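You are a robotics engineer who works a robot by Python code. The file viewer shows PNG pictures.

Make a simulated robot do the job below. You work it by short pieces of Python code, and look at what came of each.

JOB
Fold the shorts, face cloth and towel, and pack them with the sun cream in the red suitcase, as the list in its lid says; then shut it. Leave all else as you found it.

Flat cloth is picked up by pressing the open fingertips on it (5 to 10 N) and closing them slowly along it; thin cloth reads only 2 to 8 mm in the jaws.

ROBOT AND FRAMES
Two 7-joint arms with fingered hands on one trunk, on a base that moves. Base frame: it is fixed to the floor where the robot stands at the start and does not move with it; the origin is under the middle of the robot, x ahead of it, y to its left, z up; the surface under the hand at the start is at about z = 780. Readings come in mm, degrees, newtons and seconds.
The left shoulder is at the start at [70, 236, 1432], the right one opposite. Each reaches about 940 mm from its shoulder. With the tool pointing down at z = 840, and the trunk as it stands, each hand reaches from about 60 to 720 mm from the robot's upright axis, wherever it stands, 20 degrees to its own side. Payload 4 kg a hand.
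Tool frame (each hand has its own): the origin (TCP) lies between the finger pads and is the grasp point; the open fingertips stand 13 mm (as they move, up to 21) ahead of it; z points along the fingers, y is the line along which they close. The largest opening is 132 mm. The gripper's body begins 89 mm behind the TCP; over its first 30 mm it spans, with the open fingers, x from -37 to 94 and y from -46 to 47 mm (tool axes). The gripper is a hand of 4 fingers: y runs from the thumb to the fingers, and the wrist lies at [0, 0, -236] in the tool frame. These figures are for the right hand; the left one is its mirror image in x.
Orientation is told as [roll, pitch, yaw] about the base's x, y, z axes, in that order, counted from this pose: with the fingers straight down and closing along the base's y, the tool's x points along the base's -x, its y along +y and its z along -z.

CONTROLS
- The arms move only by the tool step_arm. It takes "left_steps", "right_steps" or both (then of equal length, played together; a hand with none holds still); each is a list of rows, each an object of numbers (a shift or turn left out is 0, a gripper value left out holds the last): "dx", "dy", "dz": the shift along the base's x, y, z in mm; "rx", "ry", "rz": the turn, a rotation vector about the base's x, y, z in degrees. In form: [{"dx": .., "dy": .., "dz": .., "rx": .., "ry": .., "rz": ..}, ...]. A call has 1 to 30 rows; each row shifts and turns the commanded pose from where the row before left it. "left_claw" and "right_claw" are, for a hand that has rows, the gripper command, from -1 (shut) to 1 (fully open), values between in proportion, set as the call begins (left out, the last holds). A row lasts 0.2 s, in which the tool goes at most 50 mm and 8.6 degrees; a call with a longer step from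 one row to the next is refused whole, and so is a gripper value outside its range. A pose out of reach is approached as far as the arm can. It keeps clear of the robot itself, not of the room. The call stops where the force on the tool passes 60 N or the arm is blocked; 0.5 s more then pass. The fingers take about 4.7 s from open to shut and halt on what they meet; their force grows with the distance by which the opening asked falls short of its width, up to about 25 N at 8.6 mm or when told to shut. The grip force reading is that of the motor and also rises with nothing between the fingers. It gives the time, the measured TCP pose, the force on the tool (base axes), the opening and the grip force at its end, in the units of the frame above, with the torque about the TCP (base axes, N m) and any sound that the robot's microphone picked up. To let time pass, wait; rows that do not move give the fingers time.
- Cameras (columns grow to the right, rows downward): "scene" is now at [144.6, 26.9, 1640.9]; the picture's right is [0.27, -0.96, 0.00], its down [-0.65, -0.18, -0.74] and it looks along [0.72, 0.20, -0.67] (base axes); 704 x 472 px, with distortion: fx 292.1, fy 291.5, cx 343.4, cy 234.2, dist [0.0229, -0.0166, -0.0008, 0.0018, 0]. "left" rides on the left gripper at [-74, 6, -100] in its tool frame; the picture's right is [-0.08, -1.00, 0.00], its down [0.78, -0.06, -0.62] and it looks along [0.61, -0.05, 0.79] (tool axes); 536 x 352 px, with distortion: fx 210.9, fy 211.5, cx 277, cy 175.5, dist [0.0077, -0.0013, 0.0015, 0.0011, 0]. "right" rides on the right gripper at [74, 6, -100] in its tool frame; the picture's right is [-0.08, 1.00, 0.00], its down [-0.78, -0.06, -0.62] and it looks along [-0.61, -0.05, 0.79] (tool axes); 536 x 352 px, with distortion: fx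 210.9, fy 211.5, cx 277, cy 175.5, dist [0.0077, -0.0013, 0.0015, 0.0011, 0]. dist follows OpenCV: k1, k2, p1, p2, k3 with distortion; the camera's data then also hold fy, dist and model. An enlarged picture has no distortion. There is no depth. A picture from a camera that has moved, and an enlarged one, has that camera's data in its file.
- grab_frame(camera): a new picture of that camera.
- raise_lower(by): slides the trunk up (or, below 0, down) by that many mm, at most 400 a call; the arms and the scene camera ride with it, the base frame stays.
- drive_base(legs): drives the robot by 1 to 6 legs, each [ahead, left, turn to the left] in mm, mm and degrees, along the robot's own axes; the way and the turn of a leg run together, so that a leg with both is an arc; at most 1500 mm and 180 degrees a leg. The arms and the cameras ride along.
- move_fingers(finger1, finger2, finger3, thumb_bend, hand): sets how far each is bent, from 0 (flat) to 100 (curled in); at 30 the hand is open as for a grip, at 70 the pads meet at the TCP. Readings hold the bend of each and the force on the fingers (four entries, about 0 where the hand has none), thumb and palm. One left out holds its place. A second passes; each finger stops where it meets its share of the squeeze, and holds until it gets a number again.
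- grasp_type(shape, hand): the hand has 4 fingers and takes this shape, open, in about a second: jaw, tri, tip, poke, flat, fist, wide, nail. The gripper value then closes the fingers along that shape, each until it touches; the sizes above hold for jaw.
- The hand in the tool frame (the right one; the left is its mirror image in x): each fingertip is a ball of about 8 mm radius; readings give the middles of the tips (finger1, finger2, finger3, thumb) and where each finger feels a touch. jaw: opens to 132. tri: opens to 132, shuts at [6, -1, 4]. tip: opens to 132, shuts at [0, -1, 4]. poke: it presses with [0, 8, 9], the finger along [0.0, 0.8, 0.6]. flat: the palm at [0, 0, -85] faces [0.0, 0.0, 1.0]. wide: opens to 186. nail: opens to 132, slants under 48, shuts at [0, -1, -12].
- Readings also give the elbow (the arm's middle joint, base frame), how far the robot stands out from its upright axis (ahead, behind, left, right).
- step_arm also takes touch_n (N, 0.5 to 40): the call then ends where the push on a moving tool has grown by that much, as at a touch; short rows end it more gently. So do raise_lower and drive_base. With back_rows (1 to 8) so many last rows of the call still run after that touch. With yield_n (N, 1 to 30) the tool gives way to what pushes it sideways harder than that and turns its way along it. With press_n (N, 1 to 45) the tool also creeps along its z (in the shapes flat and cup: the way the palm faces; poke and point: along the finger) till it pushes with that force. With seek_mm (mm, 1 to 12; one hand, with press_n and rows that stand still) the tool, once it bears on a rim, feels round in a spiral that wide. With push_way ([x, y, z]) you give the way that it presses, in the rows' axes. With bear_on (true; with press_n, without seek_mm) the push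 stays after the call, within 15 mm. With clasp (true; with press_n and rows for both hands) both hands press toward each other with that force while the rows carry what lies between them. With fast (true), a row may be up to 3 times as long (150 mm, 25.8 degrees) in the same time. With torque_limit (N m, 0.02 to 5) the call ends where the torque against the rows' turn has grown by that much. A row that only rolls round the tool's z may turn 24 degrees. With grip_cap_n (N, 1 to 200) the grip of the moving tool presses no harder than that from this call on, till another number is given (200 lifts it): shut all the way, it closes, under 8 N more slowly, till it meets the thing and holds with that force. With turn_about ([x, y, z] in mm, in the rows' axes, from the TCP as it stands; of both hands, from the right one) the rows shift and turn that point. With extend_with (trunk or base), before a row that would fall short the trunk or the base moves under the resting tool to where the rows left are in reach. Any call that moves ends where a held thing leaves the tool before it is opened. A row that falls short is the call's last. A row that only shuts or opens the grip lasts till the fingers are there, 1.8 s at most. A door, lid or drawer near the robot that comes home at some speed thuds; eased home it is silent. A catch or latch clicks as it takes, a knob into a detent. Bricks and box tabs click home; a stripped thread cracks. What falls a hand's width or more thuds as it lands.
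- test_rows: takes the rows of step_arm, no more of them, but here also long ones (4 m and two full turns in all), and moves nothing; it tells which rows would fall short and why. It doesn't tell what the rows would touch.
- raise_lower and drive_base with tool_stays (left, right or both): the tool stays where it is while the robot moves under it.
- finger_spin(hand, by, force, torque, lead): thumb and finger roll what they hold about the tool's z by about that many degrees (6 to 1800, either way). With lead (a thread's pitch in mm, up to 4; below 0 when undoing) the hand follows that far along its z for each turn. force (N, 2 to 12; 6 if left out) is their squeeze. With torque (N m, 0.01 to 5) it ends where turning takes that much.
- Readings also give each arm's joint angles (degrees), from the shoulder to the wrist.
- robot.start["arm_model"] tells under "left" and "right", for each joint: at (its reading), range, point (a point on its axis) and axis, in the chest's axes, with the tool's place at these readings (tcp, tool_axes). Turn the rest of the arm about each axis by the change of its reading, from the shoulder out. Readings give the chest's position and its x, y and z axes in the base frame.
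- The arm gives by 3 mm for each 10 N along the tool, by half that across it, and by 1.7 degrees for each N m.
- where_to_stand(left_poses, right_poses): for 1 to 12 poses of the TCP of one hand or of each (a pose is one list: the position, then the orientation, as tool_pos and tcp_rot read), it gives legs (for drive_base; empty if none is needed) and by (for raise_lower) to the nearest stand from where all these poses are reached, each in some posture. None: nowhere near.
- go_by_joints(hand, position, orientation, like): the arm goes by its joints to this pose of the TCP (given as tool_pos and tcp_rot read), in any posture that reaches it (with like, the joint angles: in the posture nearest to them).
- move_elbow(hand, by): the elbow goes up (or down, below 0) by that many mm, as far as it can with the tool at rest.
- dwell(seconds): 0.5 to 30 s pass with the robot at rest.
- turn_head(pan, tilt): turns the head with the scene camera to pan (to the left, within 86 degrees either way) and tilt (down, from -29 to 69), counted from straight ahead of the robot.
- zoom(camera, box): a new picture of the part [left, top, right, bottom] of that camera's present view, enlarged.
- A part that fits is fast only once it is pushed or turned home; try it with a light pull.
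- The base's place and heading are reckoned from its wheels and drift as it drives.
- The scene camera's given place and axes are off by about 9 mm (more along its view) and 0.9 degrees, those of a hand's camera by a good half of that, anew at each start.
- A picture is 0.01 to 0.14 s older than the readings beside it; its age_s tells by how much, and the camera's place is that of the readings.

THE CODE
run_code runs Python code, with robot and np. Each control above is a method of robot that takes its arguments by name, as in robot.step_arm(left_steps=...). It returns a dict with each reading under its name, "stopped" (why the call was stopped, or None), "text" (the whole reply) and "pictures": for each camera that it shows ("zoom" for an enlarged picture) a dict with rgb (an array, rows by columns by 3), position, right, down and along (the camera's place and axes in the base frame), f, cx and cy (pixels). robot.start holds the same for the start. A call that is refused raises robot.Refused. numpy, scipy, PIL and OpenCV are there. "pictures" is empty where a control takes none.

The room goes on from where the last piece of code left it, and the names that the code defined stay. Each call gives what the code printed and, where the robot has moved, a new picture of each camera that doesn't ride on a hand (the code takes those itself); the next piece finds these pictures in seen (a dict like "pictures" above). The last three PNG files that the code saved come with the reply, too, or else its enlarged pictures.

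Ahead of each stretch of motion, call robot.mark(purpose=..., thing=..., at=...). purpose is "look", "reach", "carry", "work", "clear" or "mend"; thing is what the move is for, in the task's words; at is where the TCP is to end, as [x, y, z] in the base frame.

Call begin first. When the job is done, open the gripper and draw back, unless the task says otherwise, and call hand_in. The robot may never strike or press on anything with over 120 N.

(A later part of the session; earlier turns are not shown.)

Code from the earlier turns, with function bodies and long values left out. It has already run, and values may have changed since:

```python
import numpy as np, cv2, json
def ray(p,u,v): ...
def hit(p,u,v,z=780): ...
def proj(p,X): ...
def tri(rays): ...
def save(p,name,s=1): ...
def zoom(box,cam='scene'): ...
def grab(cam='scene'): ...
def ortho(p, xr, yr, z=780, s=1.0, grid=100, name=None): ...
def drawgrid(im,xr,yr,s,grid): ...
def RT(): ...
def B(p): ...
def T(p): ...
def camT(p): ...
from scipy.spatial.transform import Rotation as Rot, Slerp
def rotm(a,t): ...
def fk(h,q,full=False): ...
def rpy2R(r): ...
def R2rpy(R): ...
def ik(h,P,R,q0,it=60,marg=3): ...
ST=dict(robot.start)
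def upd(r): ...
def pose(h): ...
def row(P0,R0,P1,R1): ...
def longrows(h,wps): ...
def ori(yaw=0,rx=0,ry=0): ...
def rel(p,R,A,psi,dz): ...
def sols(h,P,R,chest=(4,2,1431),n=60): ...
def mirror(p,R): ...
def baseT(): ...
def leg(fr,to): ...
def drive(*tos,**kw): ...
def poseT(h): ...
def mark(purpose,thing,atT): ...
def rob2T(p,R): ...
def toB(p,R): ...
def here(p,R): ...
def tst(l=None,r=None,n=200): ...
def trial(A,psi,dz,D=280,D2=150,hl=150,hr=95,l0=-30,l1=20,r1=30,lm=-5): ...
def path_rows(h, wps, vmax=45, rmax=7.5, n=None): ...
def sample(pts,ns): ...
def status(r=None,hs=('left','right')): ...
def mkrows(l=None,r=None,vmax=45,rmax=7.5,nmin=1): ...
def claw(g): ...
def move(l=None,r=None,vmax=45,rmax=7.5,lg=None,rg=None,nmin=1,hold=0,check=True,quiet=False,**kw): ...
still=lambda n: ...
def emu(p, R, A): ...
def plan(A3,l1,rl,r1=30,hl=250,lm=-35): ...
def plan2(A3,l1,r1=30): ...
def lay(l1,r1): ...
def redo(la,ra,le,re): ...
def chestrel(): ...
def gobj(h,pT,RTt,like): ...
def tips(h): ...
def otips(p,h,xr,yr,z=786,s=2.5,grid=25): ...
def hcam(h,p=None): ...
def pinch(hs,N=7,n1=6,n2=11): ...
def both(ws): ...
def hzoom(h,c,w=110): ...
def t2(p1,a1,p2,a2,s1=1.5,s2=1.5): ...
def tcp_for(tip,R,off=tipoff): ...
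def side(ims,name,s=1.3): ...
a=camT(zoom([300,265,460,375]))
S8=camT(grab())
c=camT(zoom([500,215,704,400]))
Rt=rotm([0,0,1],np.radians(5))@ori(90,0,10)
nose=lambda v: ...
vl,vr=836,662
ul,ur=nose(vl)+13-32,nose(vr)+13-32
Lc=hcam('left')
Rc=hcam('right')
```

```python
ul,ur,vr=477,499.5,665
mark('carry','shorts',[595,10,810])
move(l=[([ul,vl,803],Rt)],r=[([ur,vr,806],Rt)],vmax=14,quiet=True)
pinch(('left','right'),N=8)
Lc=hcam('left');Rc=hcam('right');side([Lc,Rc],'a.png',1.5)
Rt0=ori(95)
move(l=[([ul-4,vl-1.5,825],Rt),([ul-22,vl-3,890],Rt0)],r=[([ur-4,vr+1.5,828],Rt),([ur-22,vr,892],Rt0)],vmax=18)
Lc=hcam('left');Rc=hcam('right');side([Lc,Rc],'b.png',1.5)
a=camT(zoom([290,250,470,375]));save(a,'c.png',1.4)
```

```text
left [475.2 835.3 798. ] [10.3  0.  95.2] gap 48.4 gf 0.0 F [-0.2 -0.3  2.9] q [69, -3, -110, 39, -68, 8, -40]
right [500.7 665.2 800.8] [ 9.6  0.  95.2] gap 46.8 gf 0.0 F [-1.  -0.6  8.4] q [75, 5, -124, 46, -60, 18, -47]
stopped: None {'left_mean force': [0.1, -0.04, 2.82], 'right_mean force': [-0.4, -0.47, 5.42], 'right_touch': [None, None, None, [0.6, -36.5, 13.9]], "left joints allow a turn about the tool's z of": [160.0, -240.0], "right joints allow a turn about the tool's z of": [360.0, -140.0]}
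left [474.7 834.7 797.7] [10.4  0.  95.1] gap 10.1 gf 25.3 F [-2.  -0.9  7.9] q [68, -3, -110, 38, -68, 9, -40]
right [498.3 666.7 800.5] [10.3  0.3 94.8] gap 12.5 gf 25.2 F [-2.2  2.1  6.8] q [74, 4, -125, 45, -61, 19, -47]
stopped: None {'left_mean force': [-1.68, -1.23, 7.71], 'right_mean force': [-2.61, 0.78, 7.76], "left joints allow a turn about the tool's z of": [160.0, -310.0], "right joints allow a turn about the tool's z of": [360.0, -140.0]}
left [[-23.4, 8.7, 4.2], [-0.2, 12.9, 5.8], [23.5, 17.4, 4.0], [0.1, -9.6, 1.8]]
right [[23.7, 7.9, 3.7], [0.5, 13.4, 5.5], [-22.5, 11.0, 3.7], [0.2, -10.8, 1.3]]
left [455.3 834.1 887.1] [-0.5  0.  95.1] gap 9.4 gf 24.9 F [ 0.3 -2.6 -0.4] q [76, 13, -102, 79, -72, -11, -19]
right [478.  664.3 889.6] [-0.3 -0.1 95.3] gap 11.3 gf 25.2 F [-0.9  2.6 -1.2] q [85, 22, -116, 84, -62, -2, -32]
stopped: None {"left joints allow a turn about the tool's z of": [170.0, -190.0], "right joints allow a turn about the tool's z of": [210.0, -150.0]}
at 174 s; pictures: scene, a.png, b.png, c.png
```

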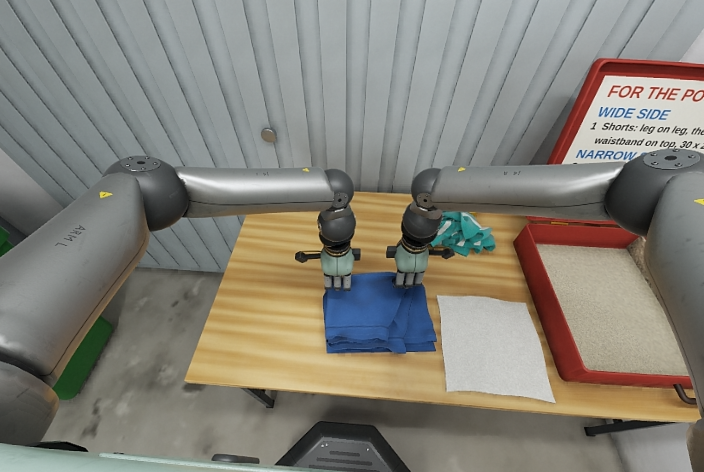

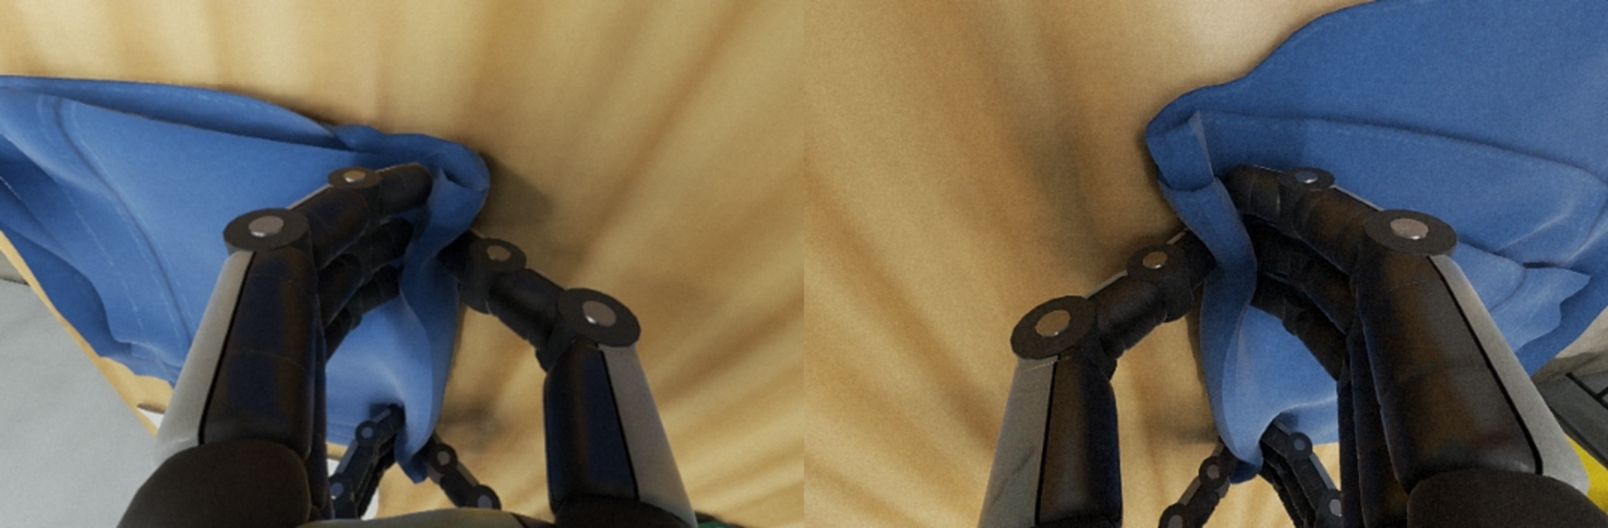

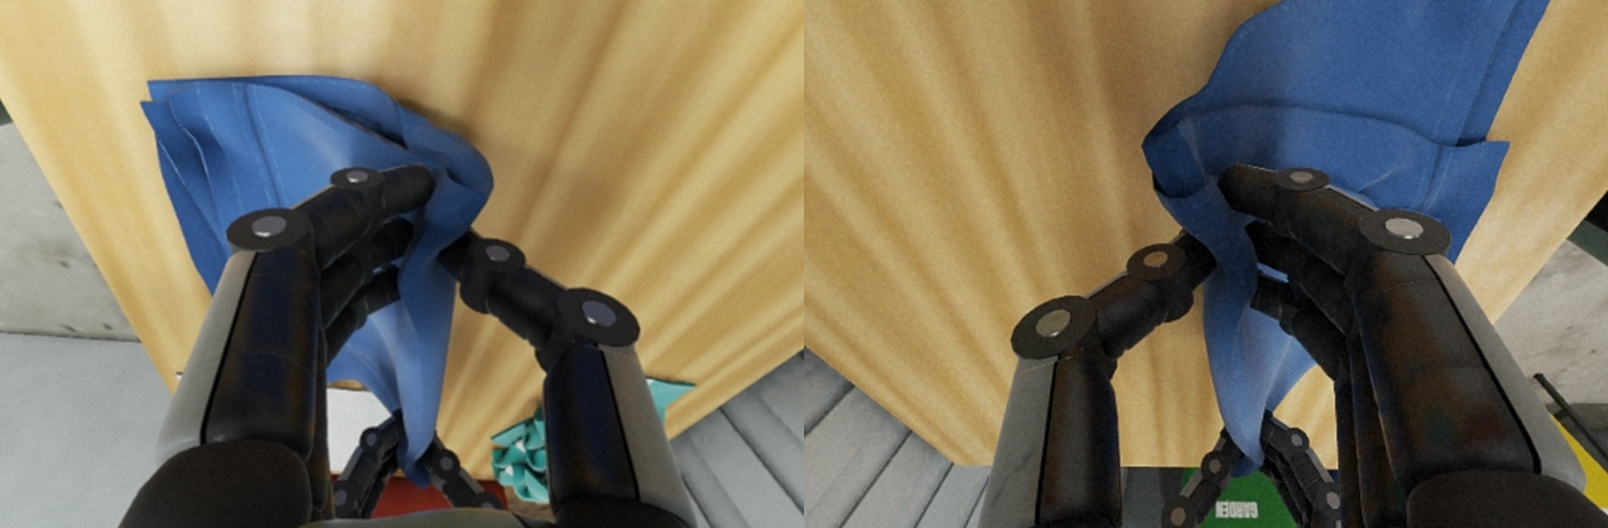

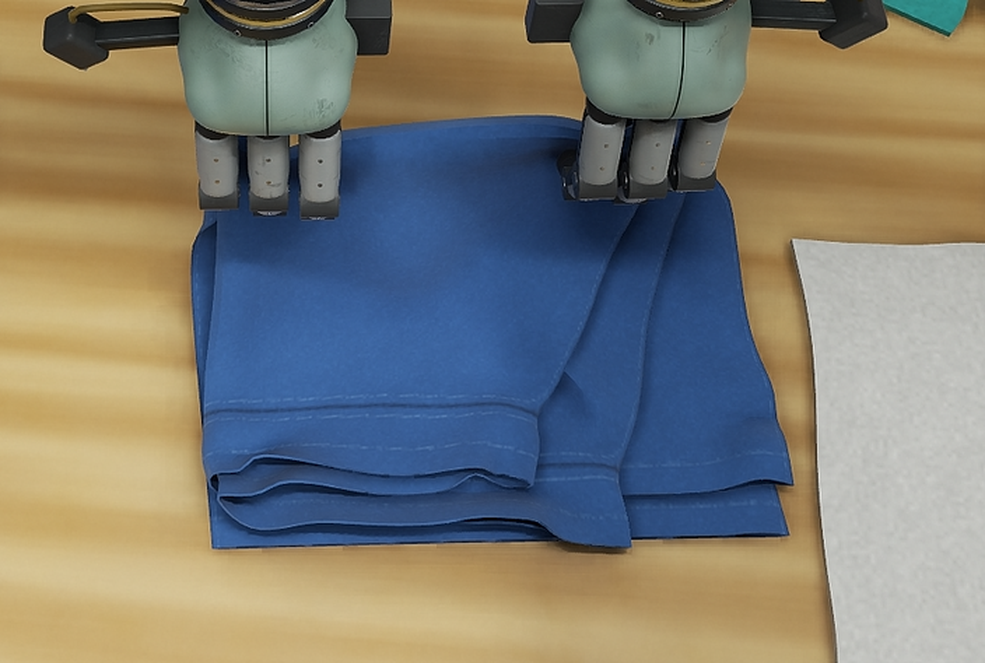

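```python
move(l=[([420,832,980],Rt0),([410,832,1120],Rt0)],r=[([442,664,982],Rt0),([432,664,1122],Rt0)],vmax=28)
Lc=hcam('left');Rc=hcam('right');side([Lc,Rc],'a.png',1.5)
```

```text
left [ 409.   831.1 1119.5] [ 0.1  0.2 95.1] gap 9.0 gf 25.0 F [ 0.6 -3.6 -1.3] q [115, 16, -111, 107, -70, 19, 6]
right [ 431.5  663.2 1121. ] [-0.2  0.  95.1] gap 11.3 gf 25.3 F [-0.9  3.2 -1.4] q [116, 29, -115, 110, -71, 17, -16]
stopped: None {"left joints allow a turn about the tool's z of": [190.0, -170.0], "right joints allow a turn about the tool's z of": [190.0, -160.0]}
at 177 s; pictures: scene, a.png
```

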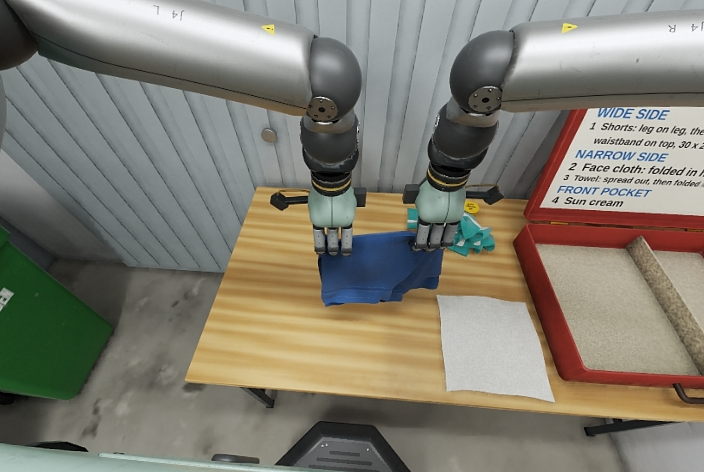

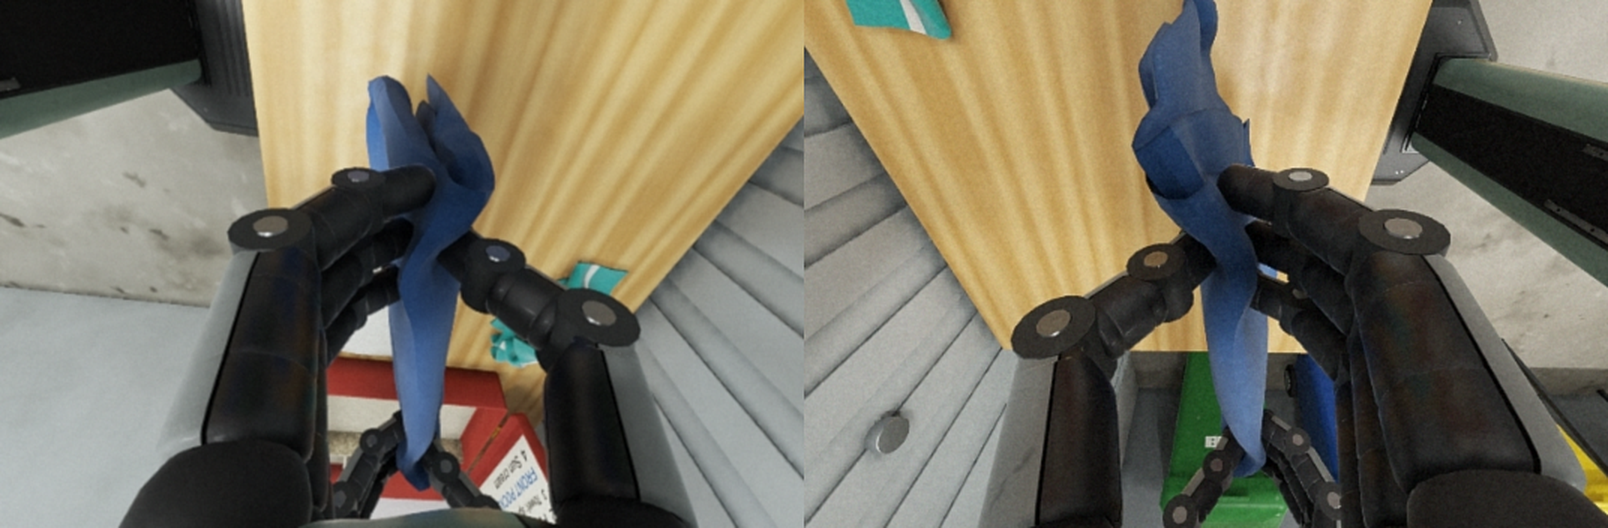

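```python
b=baseT();drive((-35,b[1]-635,0));status()
S9=camT(grab());Lc=hcam('left');Rc=hcam('right');side([Lc,Rc],'a.png',1.5)
side([ortho(p,(230,750),(-150,330),z=783,s=1.2,grid=50) for p in (Lc,Rc,S9)],'b.png',1)
```

```text
drive [[28.5, -635.0, 0.0]] -> [-37.2 172.8  -0.3] None
left [ 439.5  205.6 1119.2] [ 0.2  0.2 94.9] gap 9.0 gf 25.2 F [ 0.6 -2.7 -1. ] q [115, 16, -111, 107, -70, 19, 6]
right [ 461.1   37.9 1121.1] [-0.1  0.1 94.9] gap 11.3 gf 25.2 F [-0.8  3.1 -1.6] q [116, 29, -115, 110, -71, 17, -16]
at 183 s; pictures: scene, a.png, b.png
```

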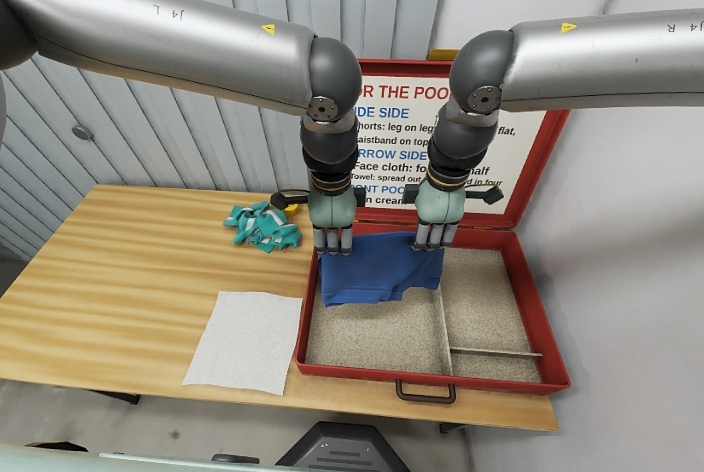

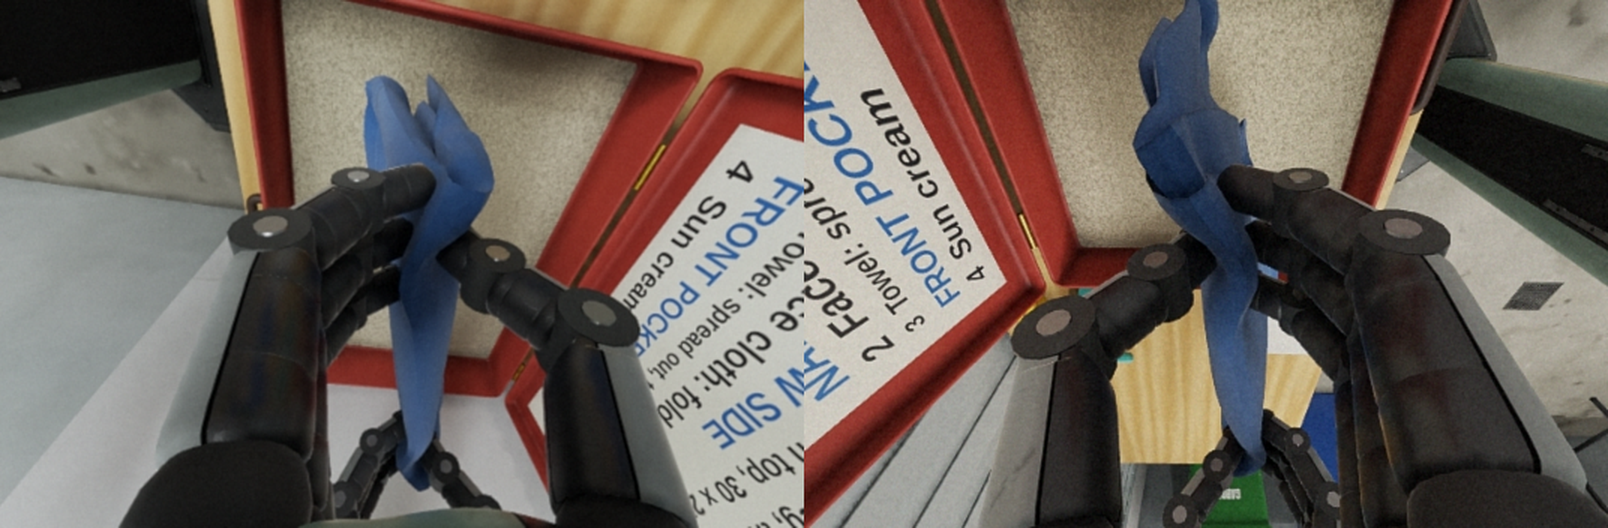

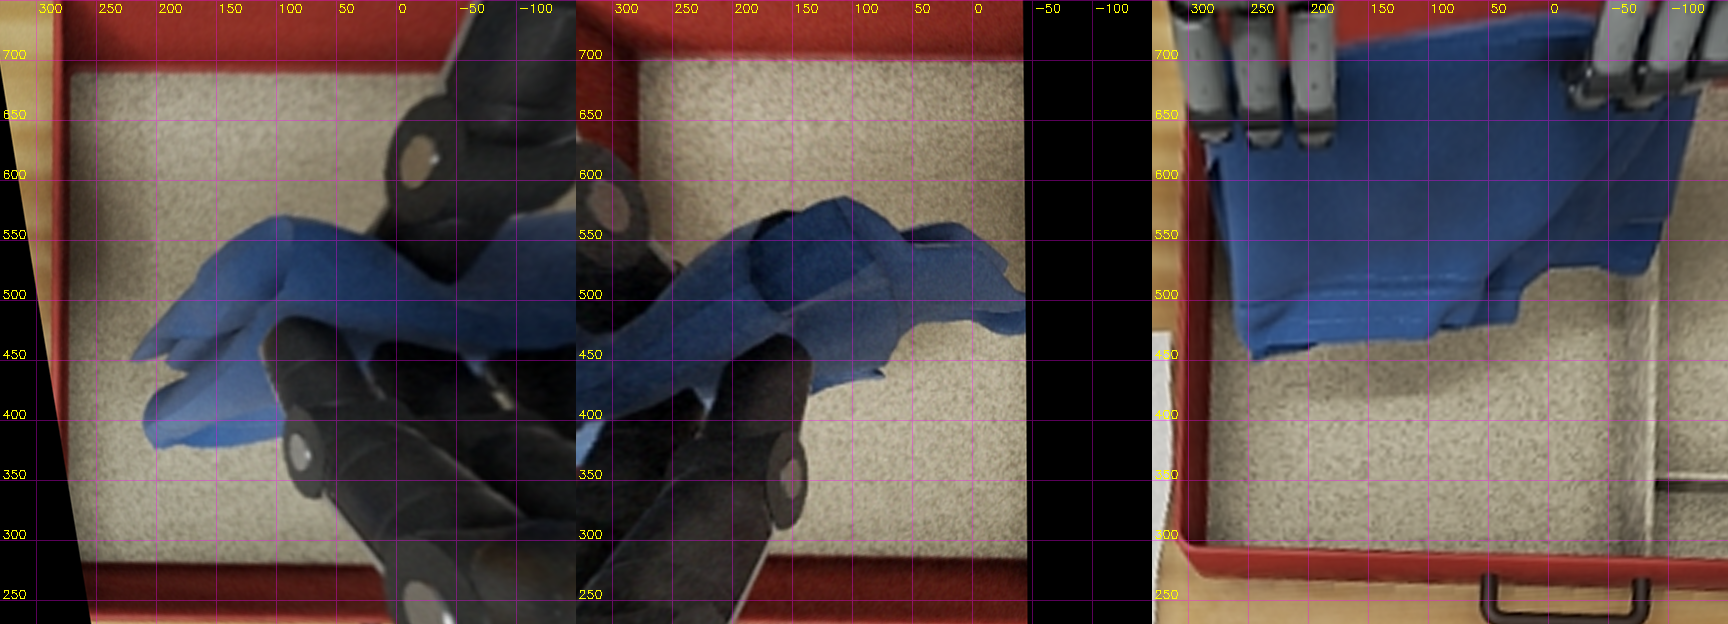

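```python
vl,vr=214,46.5
ws=[(362,1050),(380,1008),(435,938),(510,870),(575,822)]
r=move(l=[([u-10,vl,z],Rt0) for u,z in ws],r=[([u+11.5,vr,z+1],Rt0) for u,z in ws],vmax=22)
S9=camT(grab());Lc=hcam('left');Rc=hcam('right');side([Lc,Rc],'a.png',1.5)
a=camT(zoom([290,260,470,385]));save(a,'c.png',1.5)
```

```text
left [564.4 212.5 822. ] [ 0.3 -0.3 94.9] gap 9.0 gf 24.8 F [ 0.  -1.1  0.5] q [78, -2, -126, 48, -55, 13, -26]
right [586.3  45.5 822.3] [ 0.2 -0.2 95.1] gap 11.3 gf 25.0 F [-0.9  2.3 -0.2] q [79, 6, -126, 49, -53, 14, -43]
stopped: None {"left joints allow a turn about the tool's z of": [160.0, -340.0], "right joints allow a turn about the tool's z of": [360.0, -140.0]}
at 190 s; pictures: scene, a.png, c.png
```

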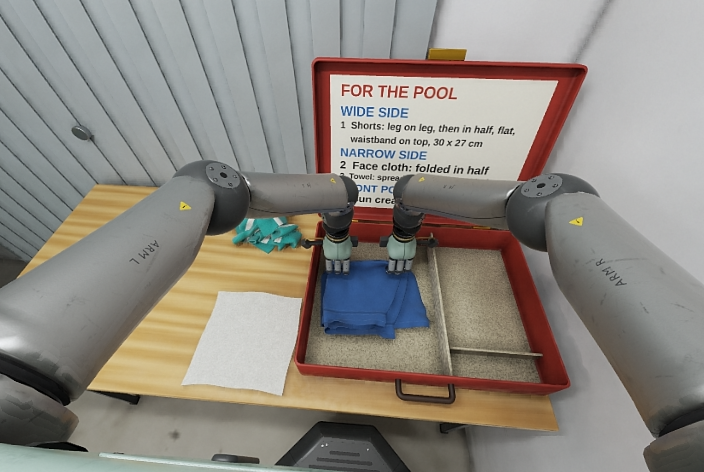

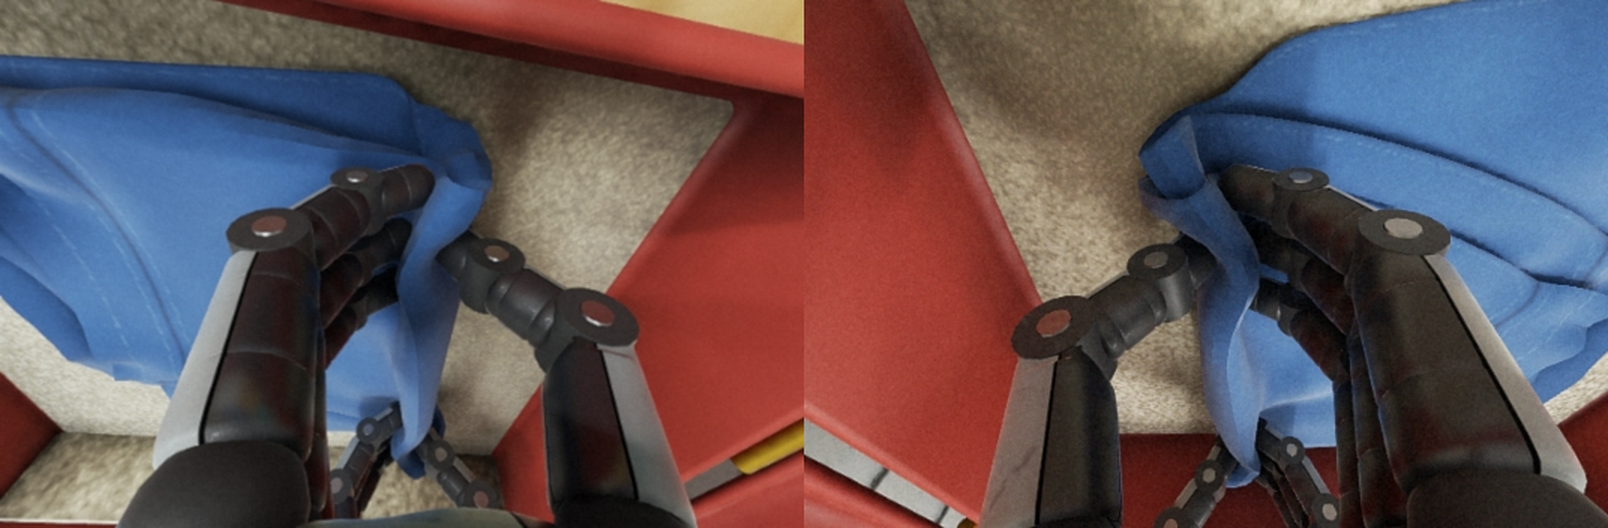

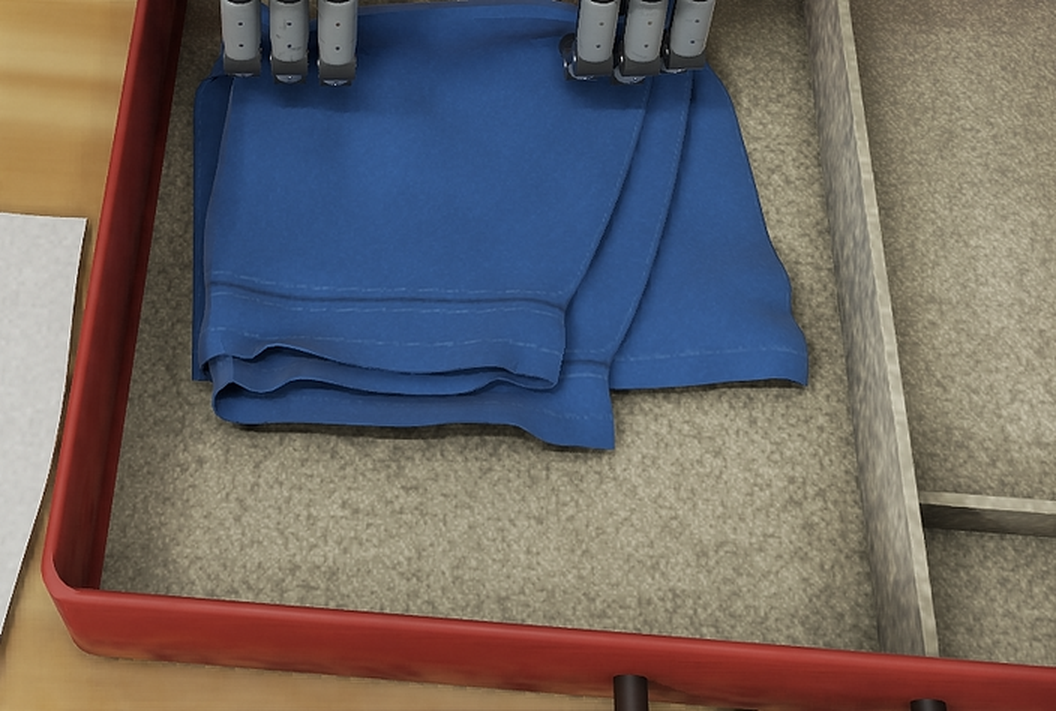

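```python
move(l=[([572,vl,810],Rt0)],r=[([593,vr,811],Rt0)],vmax=8,touch_n=4)
mark('clear','shorts',[580,0,950])
r=upd(robot.step_arm(left_steps=still(7),right_steps=still(7),left_claw=claw(52),right_claw=claw(52)))
Lc=hcam('left');Rc=hcam('right');side([Lc,Rc],'a.png',1.5)
```

```text
left [572.5 213.8 811.2] [-0.1  0.3 94.9] gap 9.0 gf 24.9 F [-0.5 -1.9  2.1] q [75, -4, -124, 42, -56, 12, -31]
right [593.2  46.5 812.5] [ 0.1 -0.1 95. ] gap 11.3 gf 24.5 F [-1.   1.9  2.8] q [77, 3, -128, 43, -52, 16, -45]
stopped: None {"left joints allow a turn about the tool's z of": [160.0, -340.0], "right joints allow a turn about the tool's z of": [360.0, -140.0]}
at 194 s; pictures: scene, a.png
```

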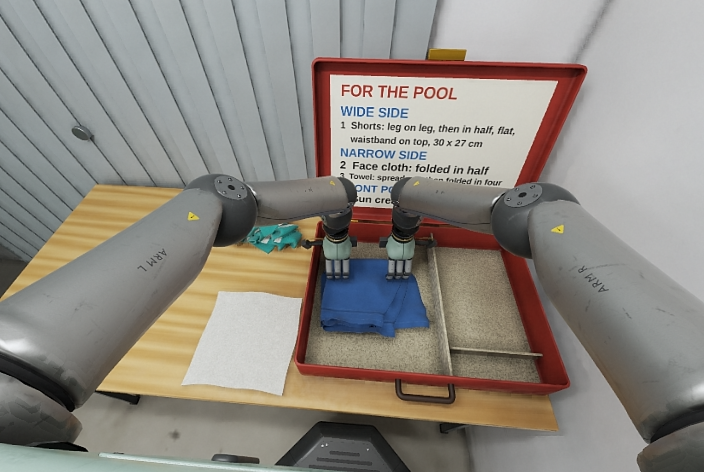

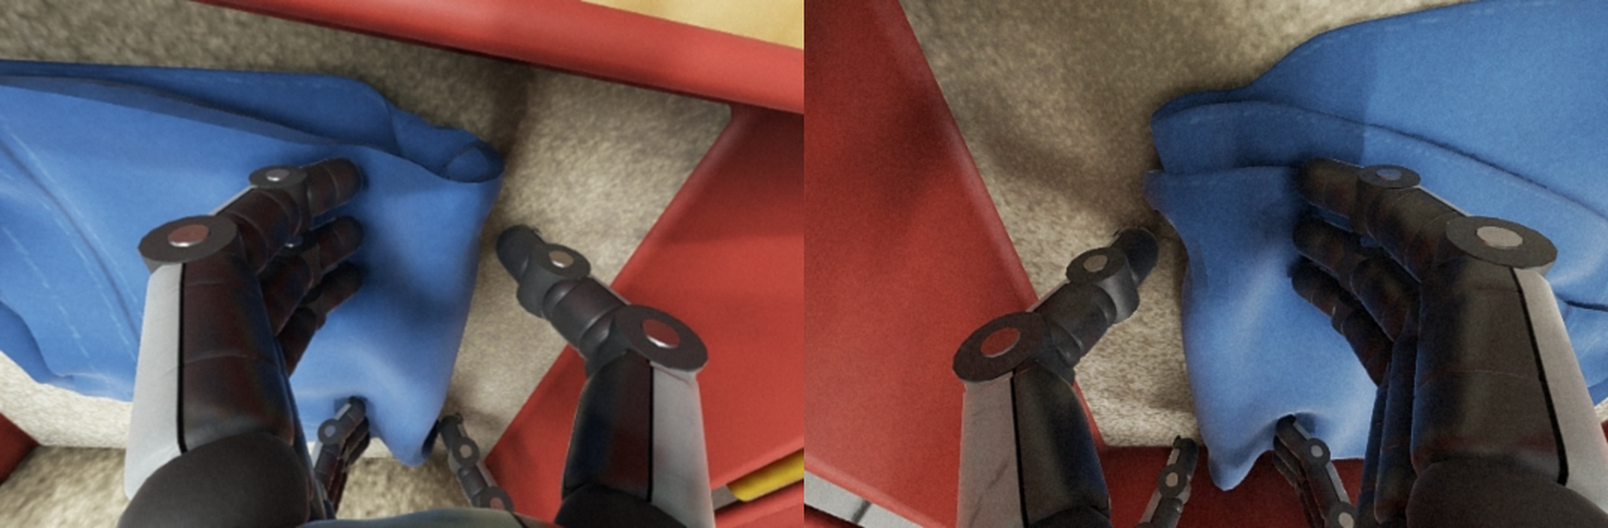

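```python
move(l=[([570,214,900],Rt0),([520,330,950],ori(130))],r=[([590,46,900],Rt0),([470,-120,950],ori(60))],vmax=40,lg=32,rg=32)
S10=camT(grab());a=camT(zoom([290,235,470,385]));save(a,'a.png',1.5)
f=camT(zoom([170,275,320,405]))
side([ortho(a,(260,720),(-100,300),z=795,s=1.8,grid=50),ortho(f,(180,540),(280,640),z=781,s=2.3,grid=50)],'b.png',1)
```

```text
left [521.2 324.4 947.4] [  0.    0.2 128.3] gap 32.8 gf 0.0 F [0.2 0.1 0.2] q [88, 28, -109, 87, -70, -1, 8]
right [ 475.9 -107.8  947.4] [-0.4  0.2 62. ] gap 33.1 gf 0.0 F [-0.2 -0.1 -0.3] q [92, 46, -115, 100, -66, -3, -9]
stopped: stopped in row 9 (right hand): the arm was blocked (forearm on something outside); the commanded pose is now the measured one {"left joints allow a turn about the tool's z of": [190.0, -170.0], "right joints allow a turn about the tool's z of": [180.0, -170.0], 'the right forearm leant on something, up to 29 N': '', 'stops so far': 1, 'stopped in row 9 (right hand)': 'the arm was blocked (forearm on something outside); the commanded pose is now the measured one'}
at 196 s; pictures: scene, a.png, b.png
```

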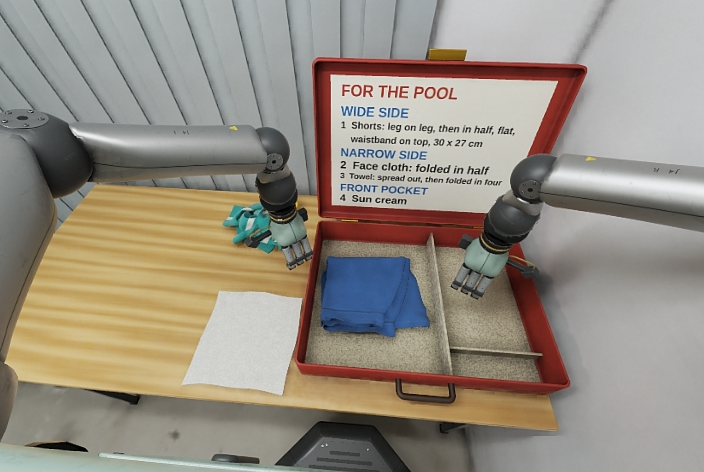

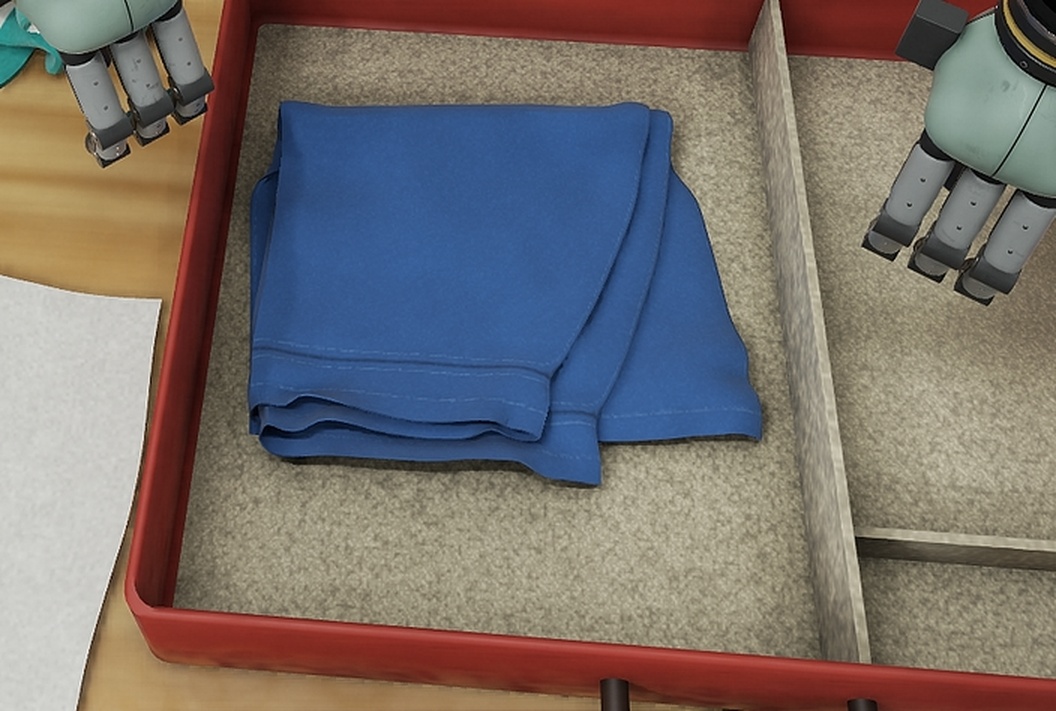

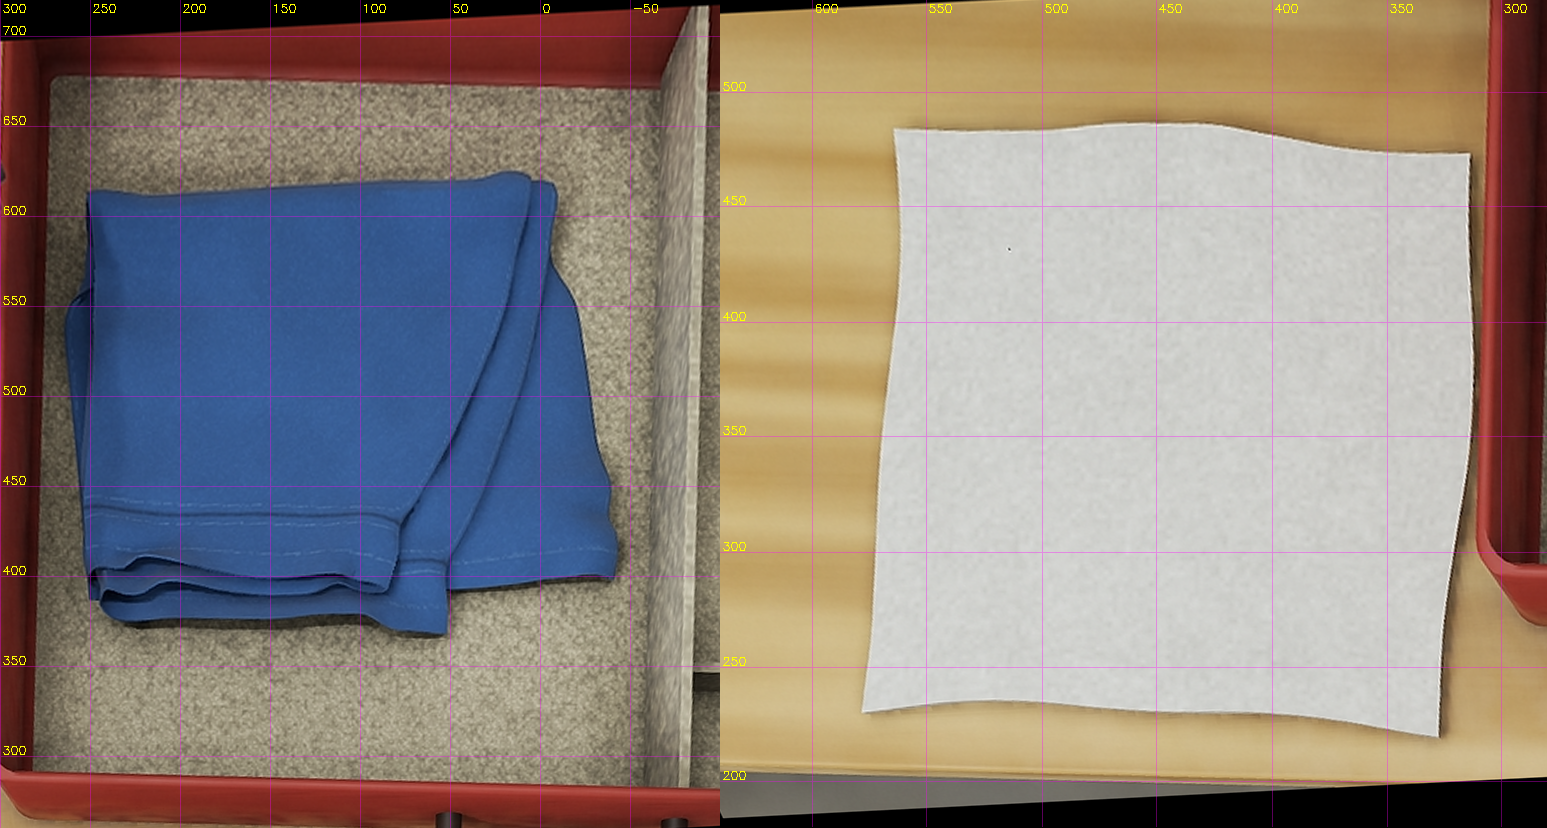

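```python
print(T(ST['right_elbow']).round(),T(ST['left_elbow']).round(),ST['stands out'],baseT())
w=camT(zoom([440,330,704,472]));save(w,'a.png',1.4)
for u,v in [(467,428),(470,465)]: print(hit(S10,u,v,0).round())
print('table right end',hit(S10,558,430).round(),'case corner',hit(S10,570,388,870).round())
```

```text
[ 296. -297. 1377.] [ 359.  538. 1359.] [620.0, 290.0, 450.0, 550.0] (np.float64(-37.28319582212339), np.float64(172.76181091111889), np.float64(-0.3000000000000007))
[ 249. -370.    0.]
[ 118. -356.    0.]
table right end [ 183. -303.  780.] case corner [ 253. -304.  870.]
at 196 s; pictures: a.png
```

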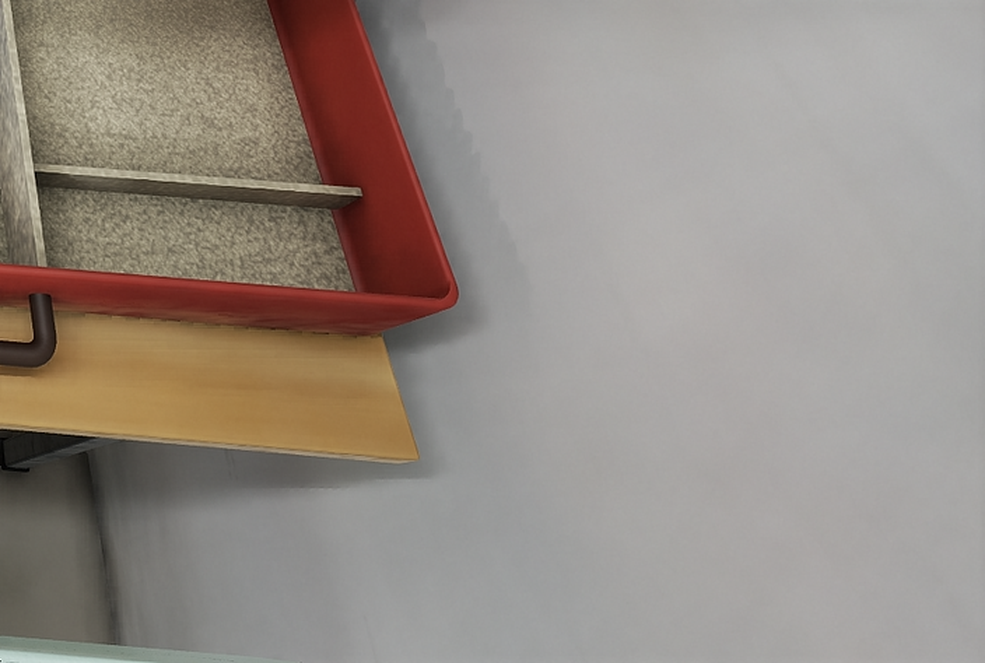

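```python
def chestT():
    return T(ST['chest position']), RT().T@np.array(ST['chest axes']).T
def predict(h,wps,n=6,A=None,q0=None):
    # rough elbow path (table axes) along waypoints
    c,Rc_=chestT()
    if A is not None:
        Rc_=rotm([0,0,1],np.radians(A[2]));c=np.array([A[0],A[1],c[2]])+Rc_@[3,2,0]
    q=np.array(ST[h+'_joint angles'] if q0 is None else q0,float);P,R=fk(h,q);out=[]
    for p,r in wps:
        p=Rc_.T@(np.array(p,float)-c);r=Rc_.T@r;rv=Rot.from_matrix(r@R.T).as_rotvec()
        for i in range(1,n+1):
            q,e=ik(h,P+(p-P)*i/n,Rot.from_rotvec(rv*i/n).as_matrix()@R,q,it=15,marg=1)
        P,R=p,r;out.append((c+Rc_@fk(h,q,True)[2][3],q.copy(),e))
    return out
_status=status
def status(r=None,hs=('left','right')):
    _status(None,hs);print('  elbows',T(ST['left_elbow']).round(),T(ST['right_elbow']).round())
    if r is not None:
        ex={k:v for k,v in r.items() if k not in robot.start and v is not None and 'allow a turn' not in k and 'stops so far' not in k}
        if r['stopped'] or ex: print('stopped:',r['stopped'],ex)
mark('reach','face cloth',[452,440,800])
drive((-45,400,-2),(-60,860,-55));status()
S11=camT(grab());ortho(S11,(180,540),(280,640),z=781,s=2.3,grid=50,name='o0.png');
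```

```text
drive [[-12.3, 227.0, -1.7], [-241.2, 411.6, -53.0]] -> [-67.1 840.7 -53.5] None
left [388.2 485.8 947.5] [ 0.   0.2 75.1] gap 32.8 gf 0.0 F [ 0.1 -0.1  0.1] q [88, 28, -109, 87, -70, -1, 8]
right [ 15.4 263.6 946.9] [-0.4  0.1  8.9] gap 33.1 gf 0.0 F [ 0.1  0.3 -0.1] q [92, 46, -115, 100, -66, -3, -9]
  elbows [ 462.  745. 1359.] [-244.  295. 1377.]
at 201 s; pictures: scene, o0.png
```

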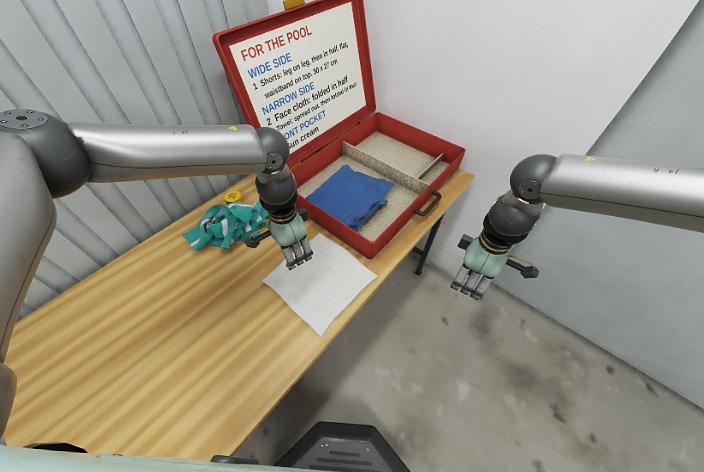

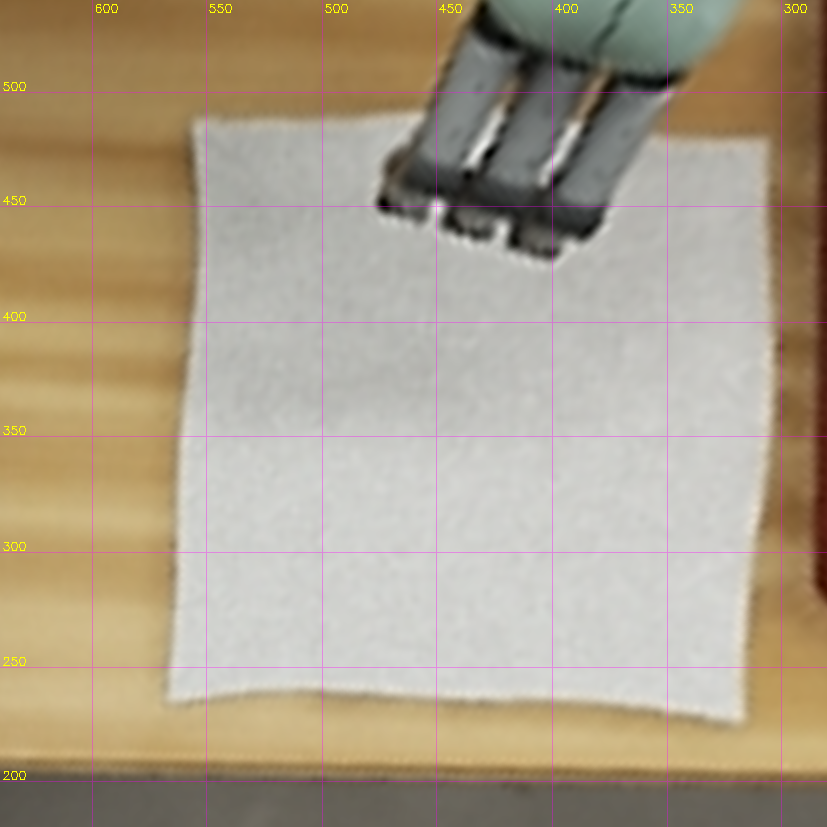

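```python
RLf,RRf=ori(177),ori(-3)
pf,pn=np.array([456,430.]),np.array([268,439.])
move(l=[([*pf,860],RLf)],r=[([*pn,860],RRf)],vmax=35,rmax=8.3,lg=32,rg=32)
Lc=hcam('left');Rc=hcam('right');side([Lc,Rc],'a.png',1.5)
side([otips(Lc,'left',(200,520),(270,600),z=781,s=2.4,grid=50),otips(Rc,'right',(200,520),(270,600),z=781,s=2.4,grid=50)],'b.png',1)
```

```text
left [456.6 428.4 860.1] [-1.000e-01  0.000e+00  1.769e+02] gap 32.8 gf 0.1 F [-0.  -0.2  0. ] q [72, 14, -94, 43, -71, -6, 79]
right [269.2 440.  859.8] [ 0.   0.  -2.9] gap 33.1 gf 0.0 F [-0.3  0.5 -0.2] q [77, -1, -111, 66, -66, -4, 18]
  elbows [ 402.  693. 1270.] [  12.  393. 1291.]
at 205 s; pictures: scene, a.png, b.png
```

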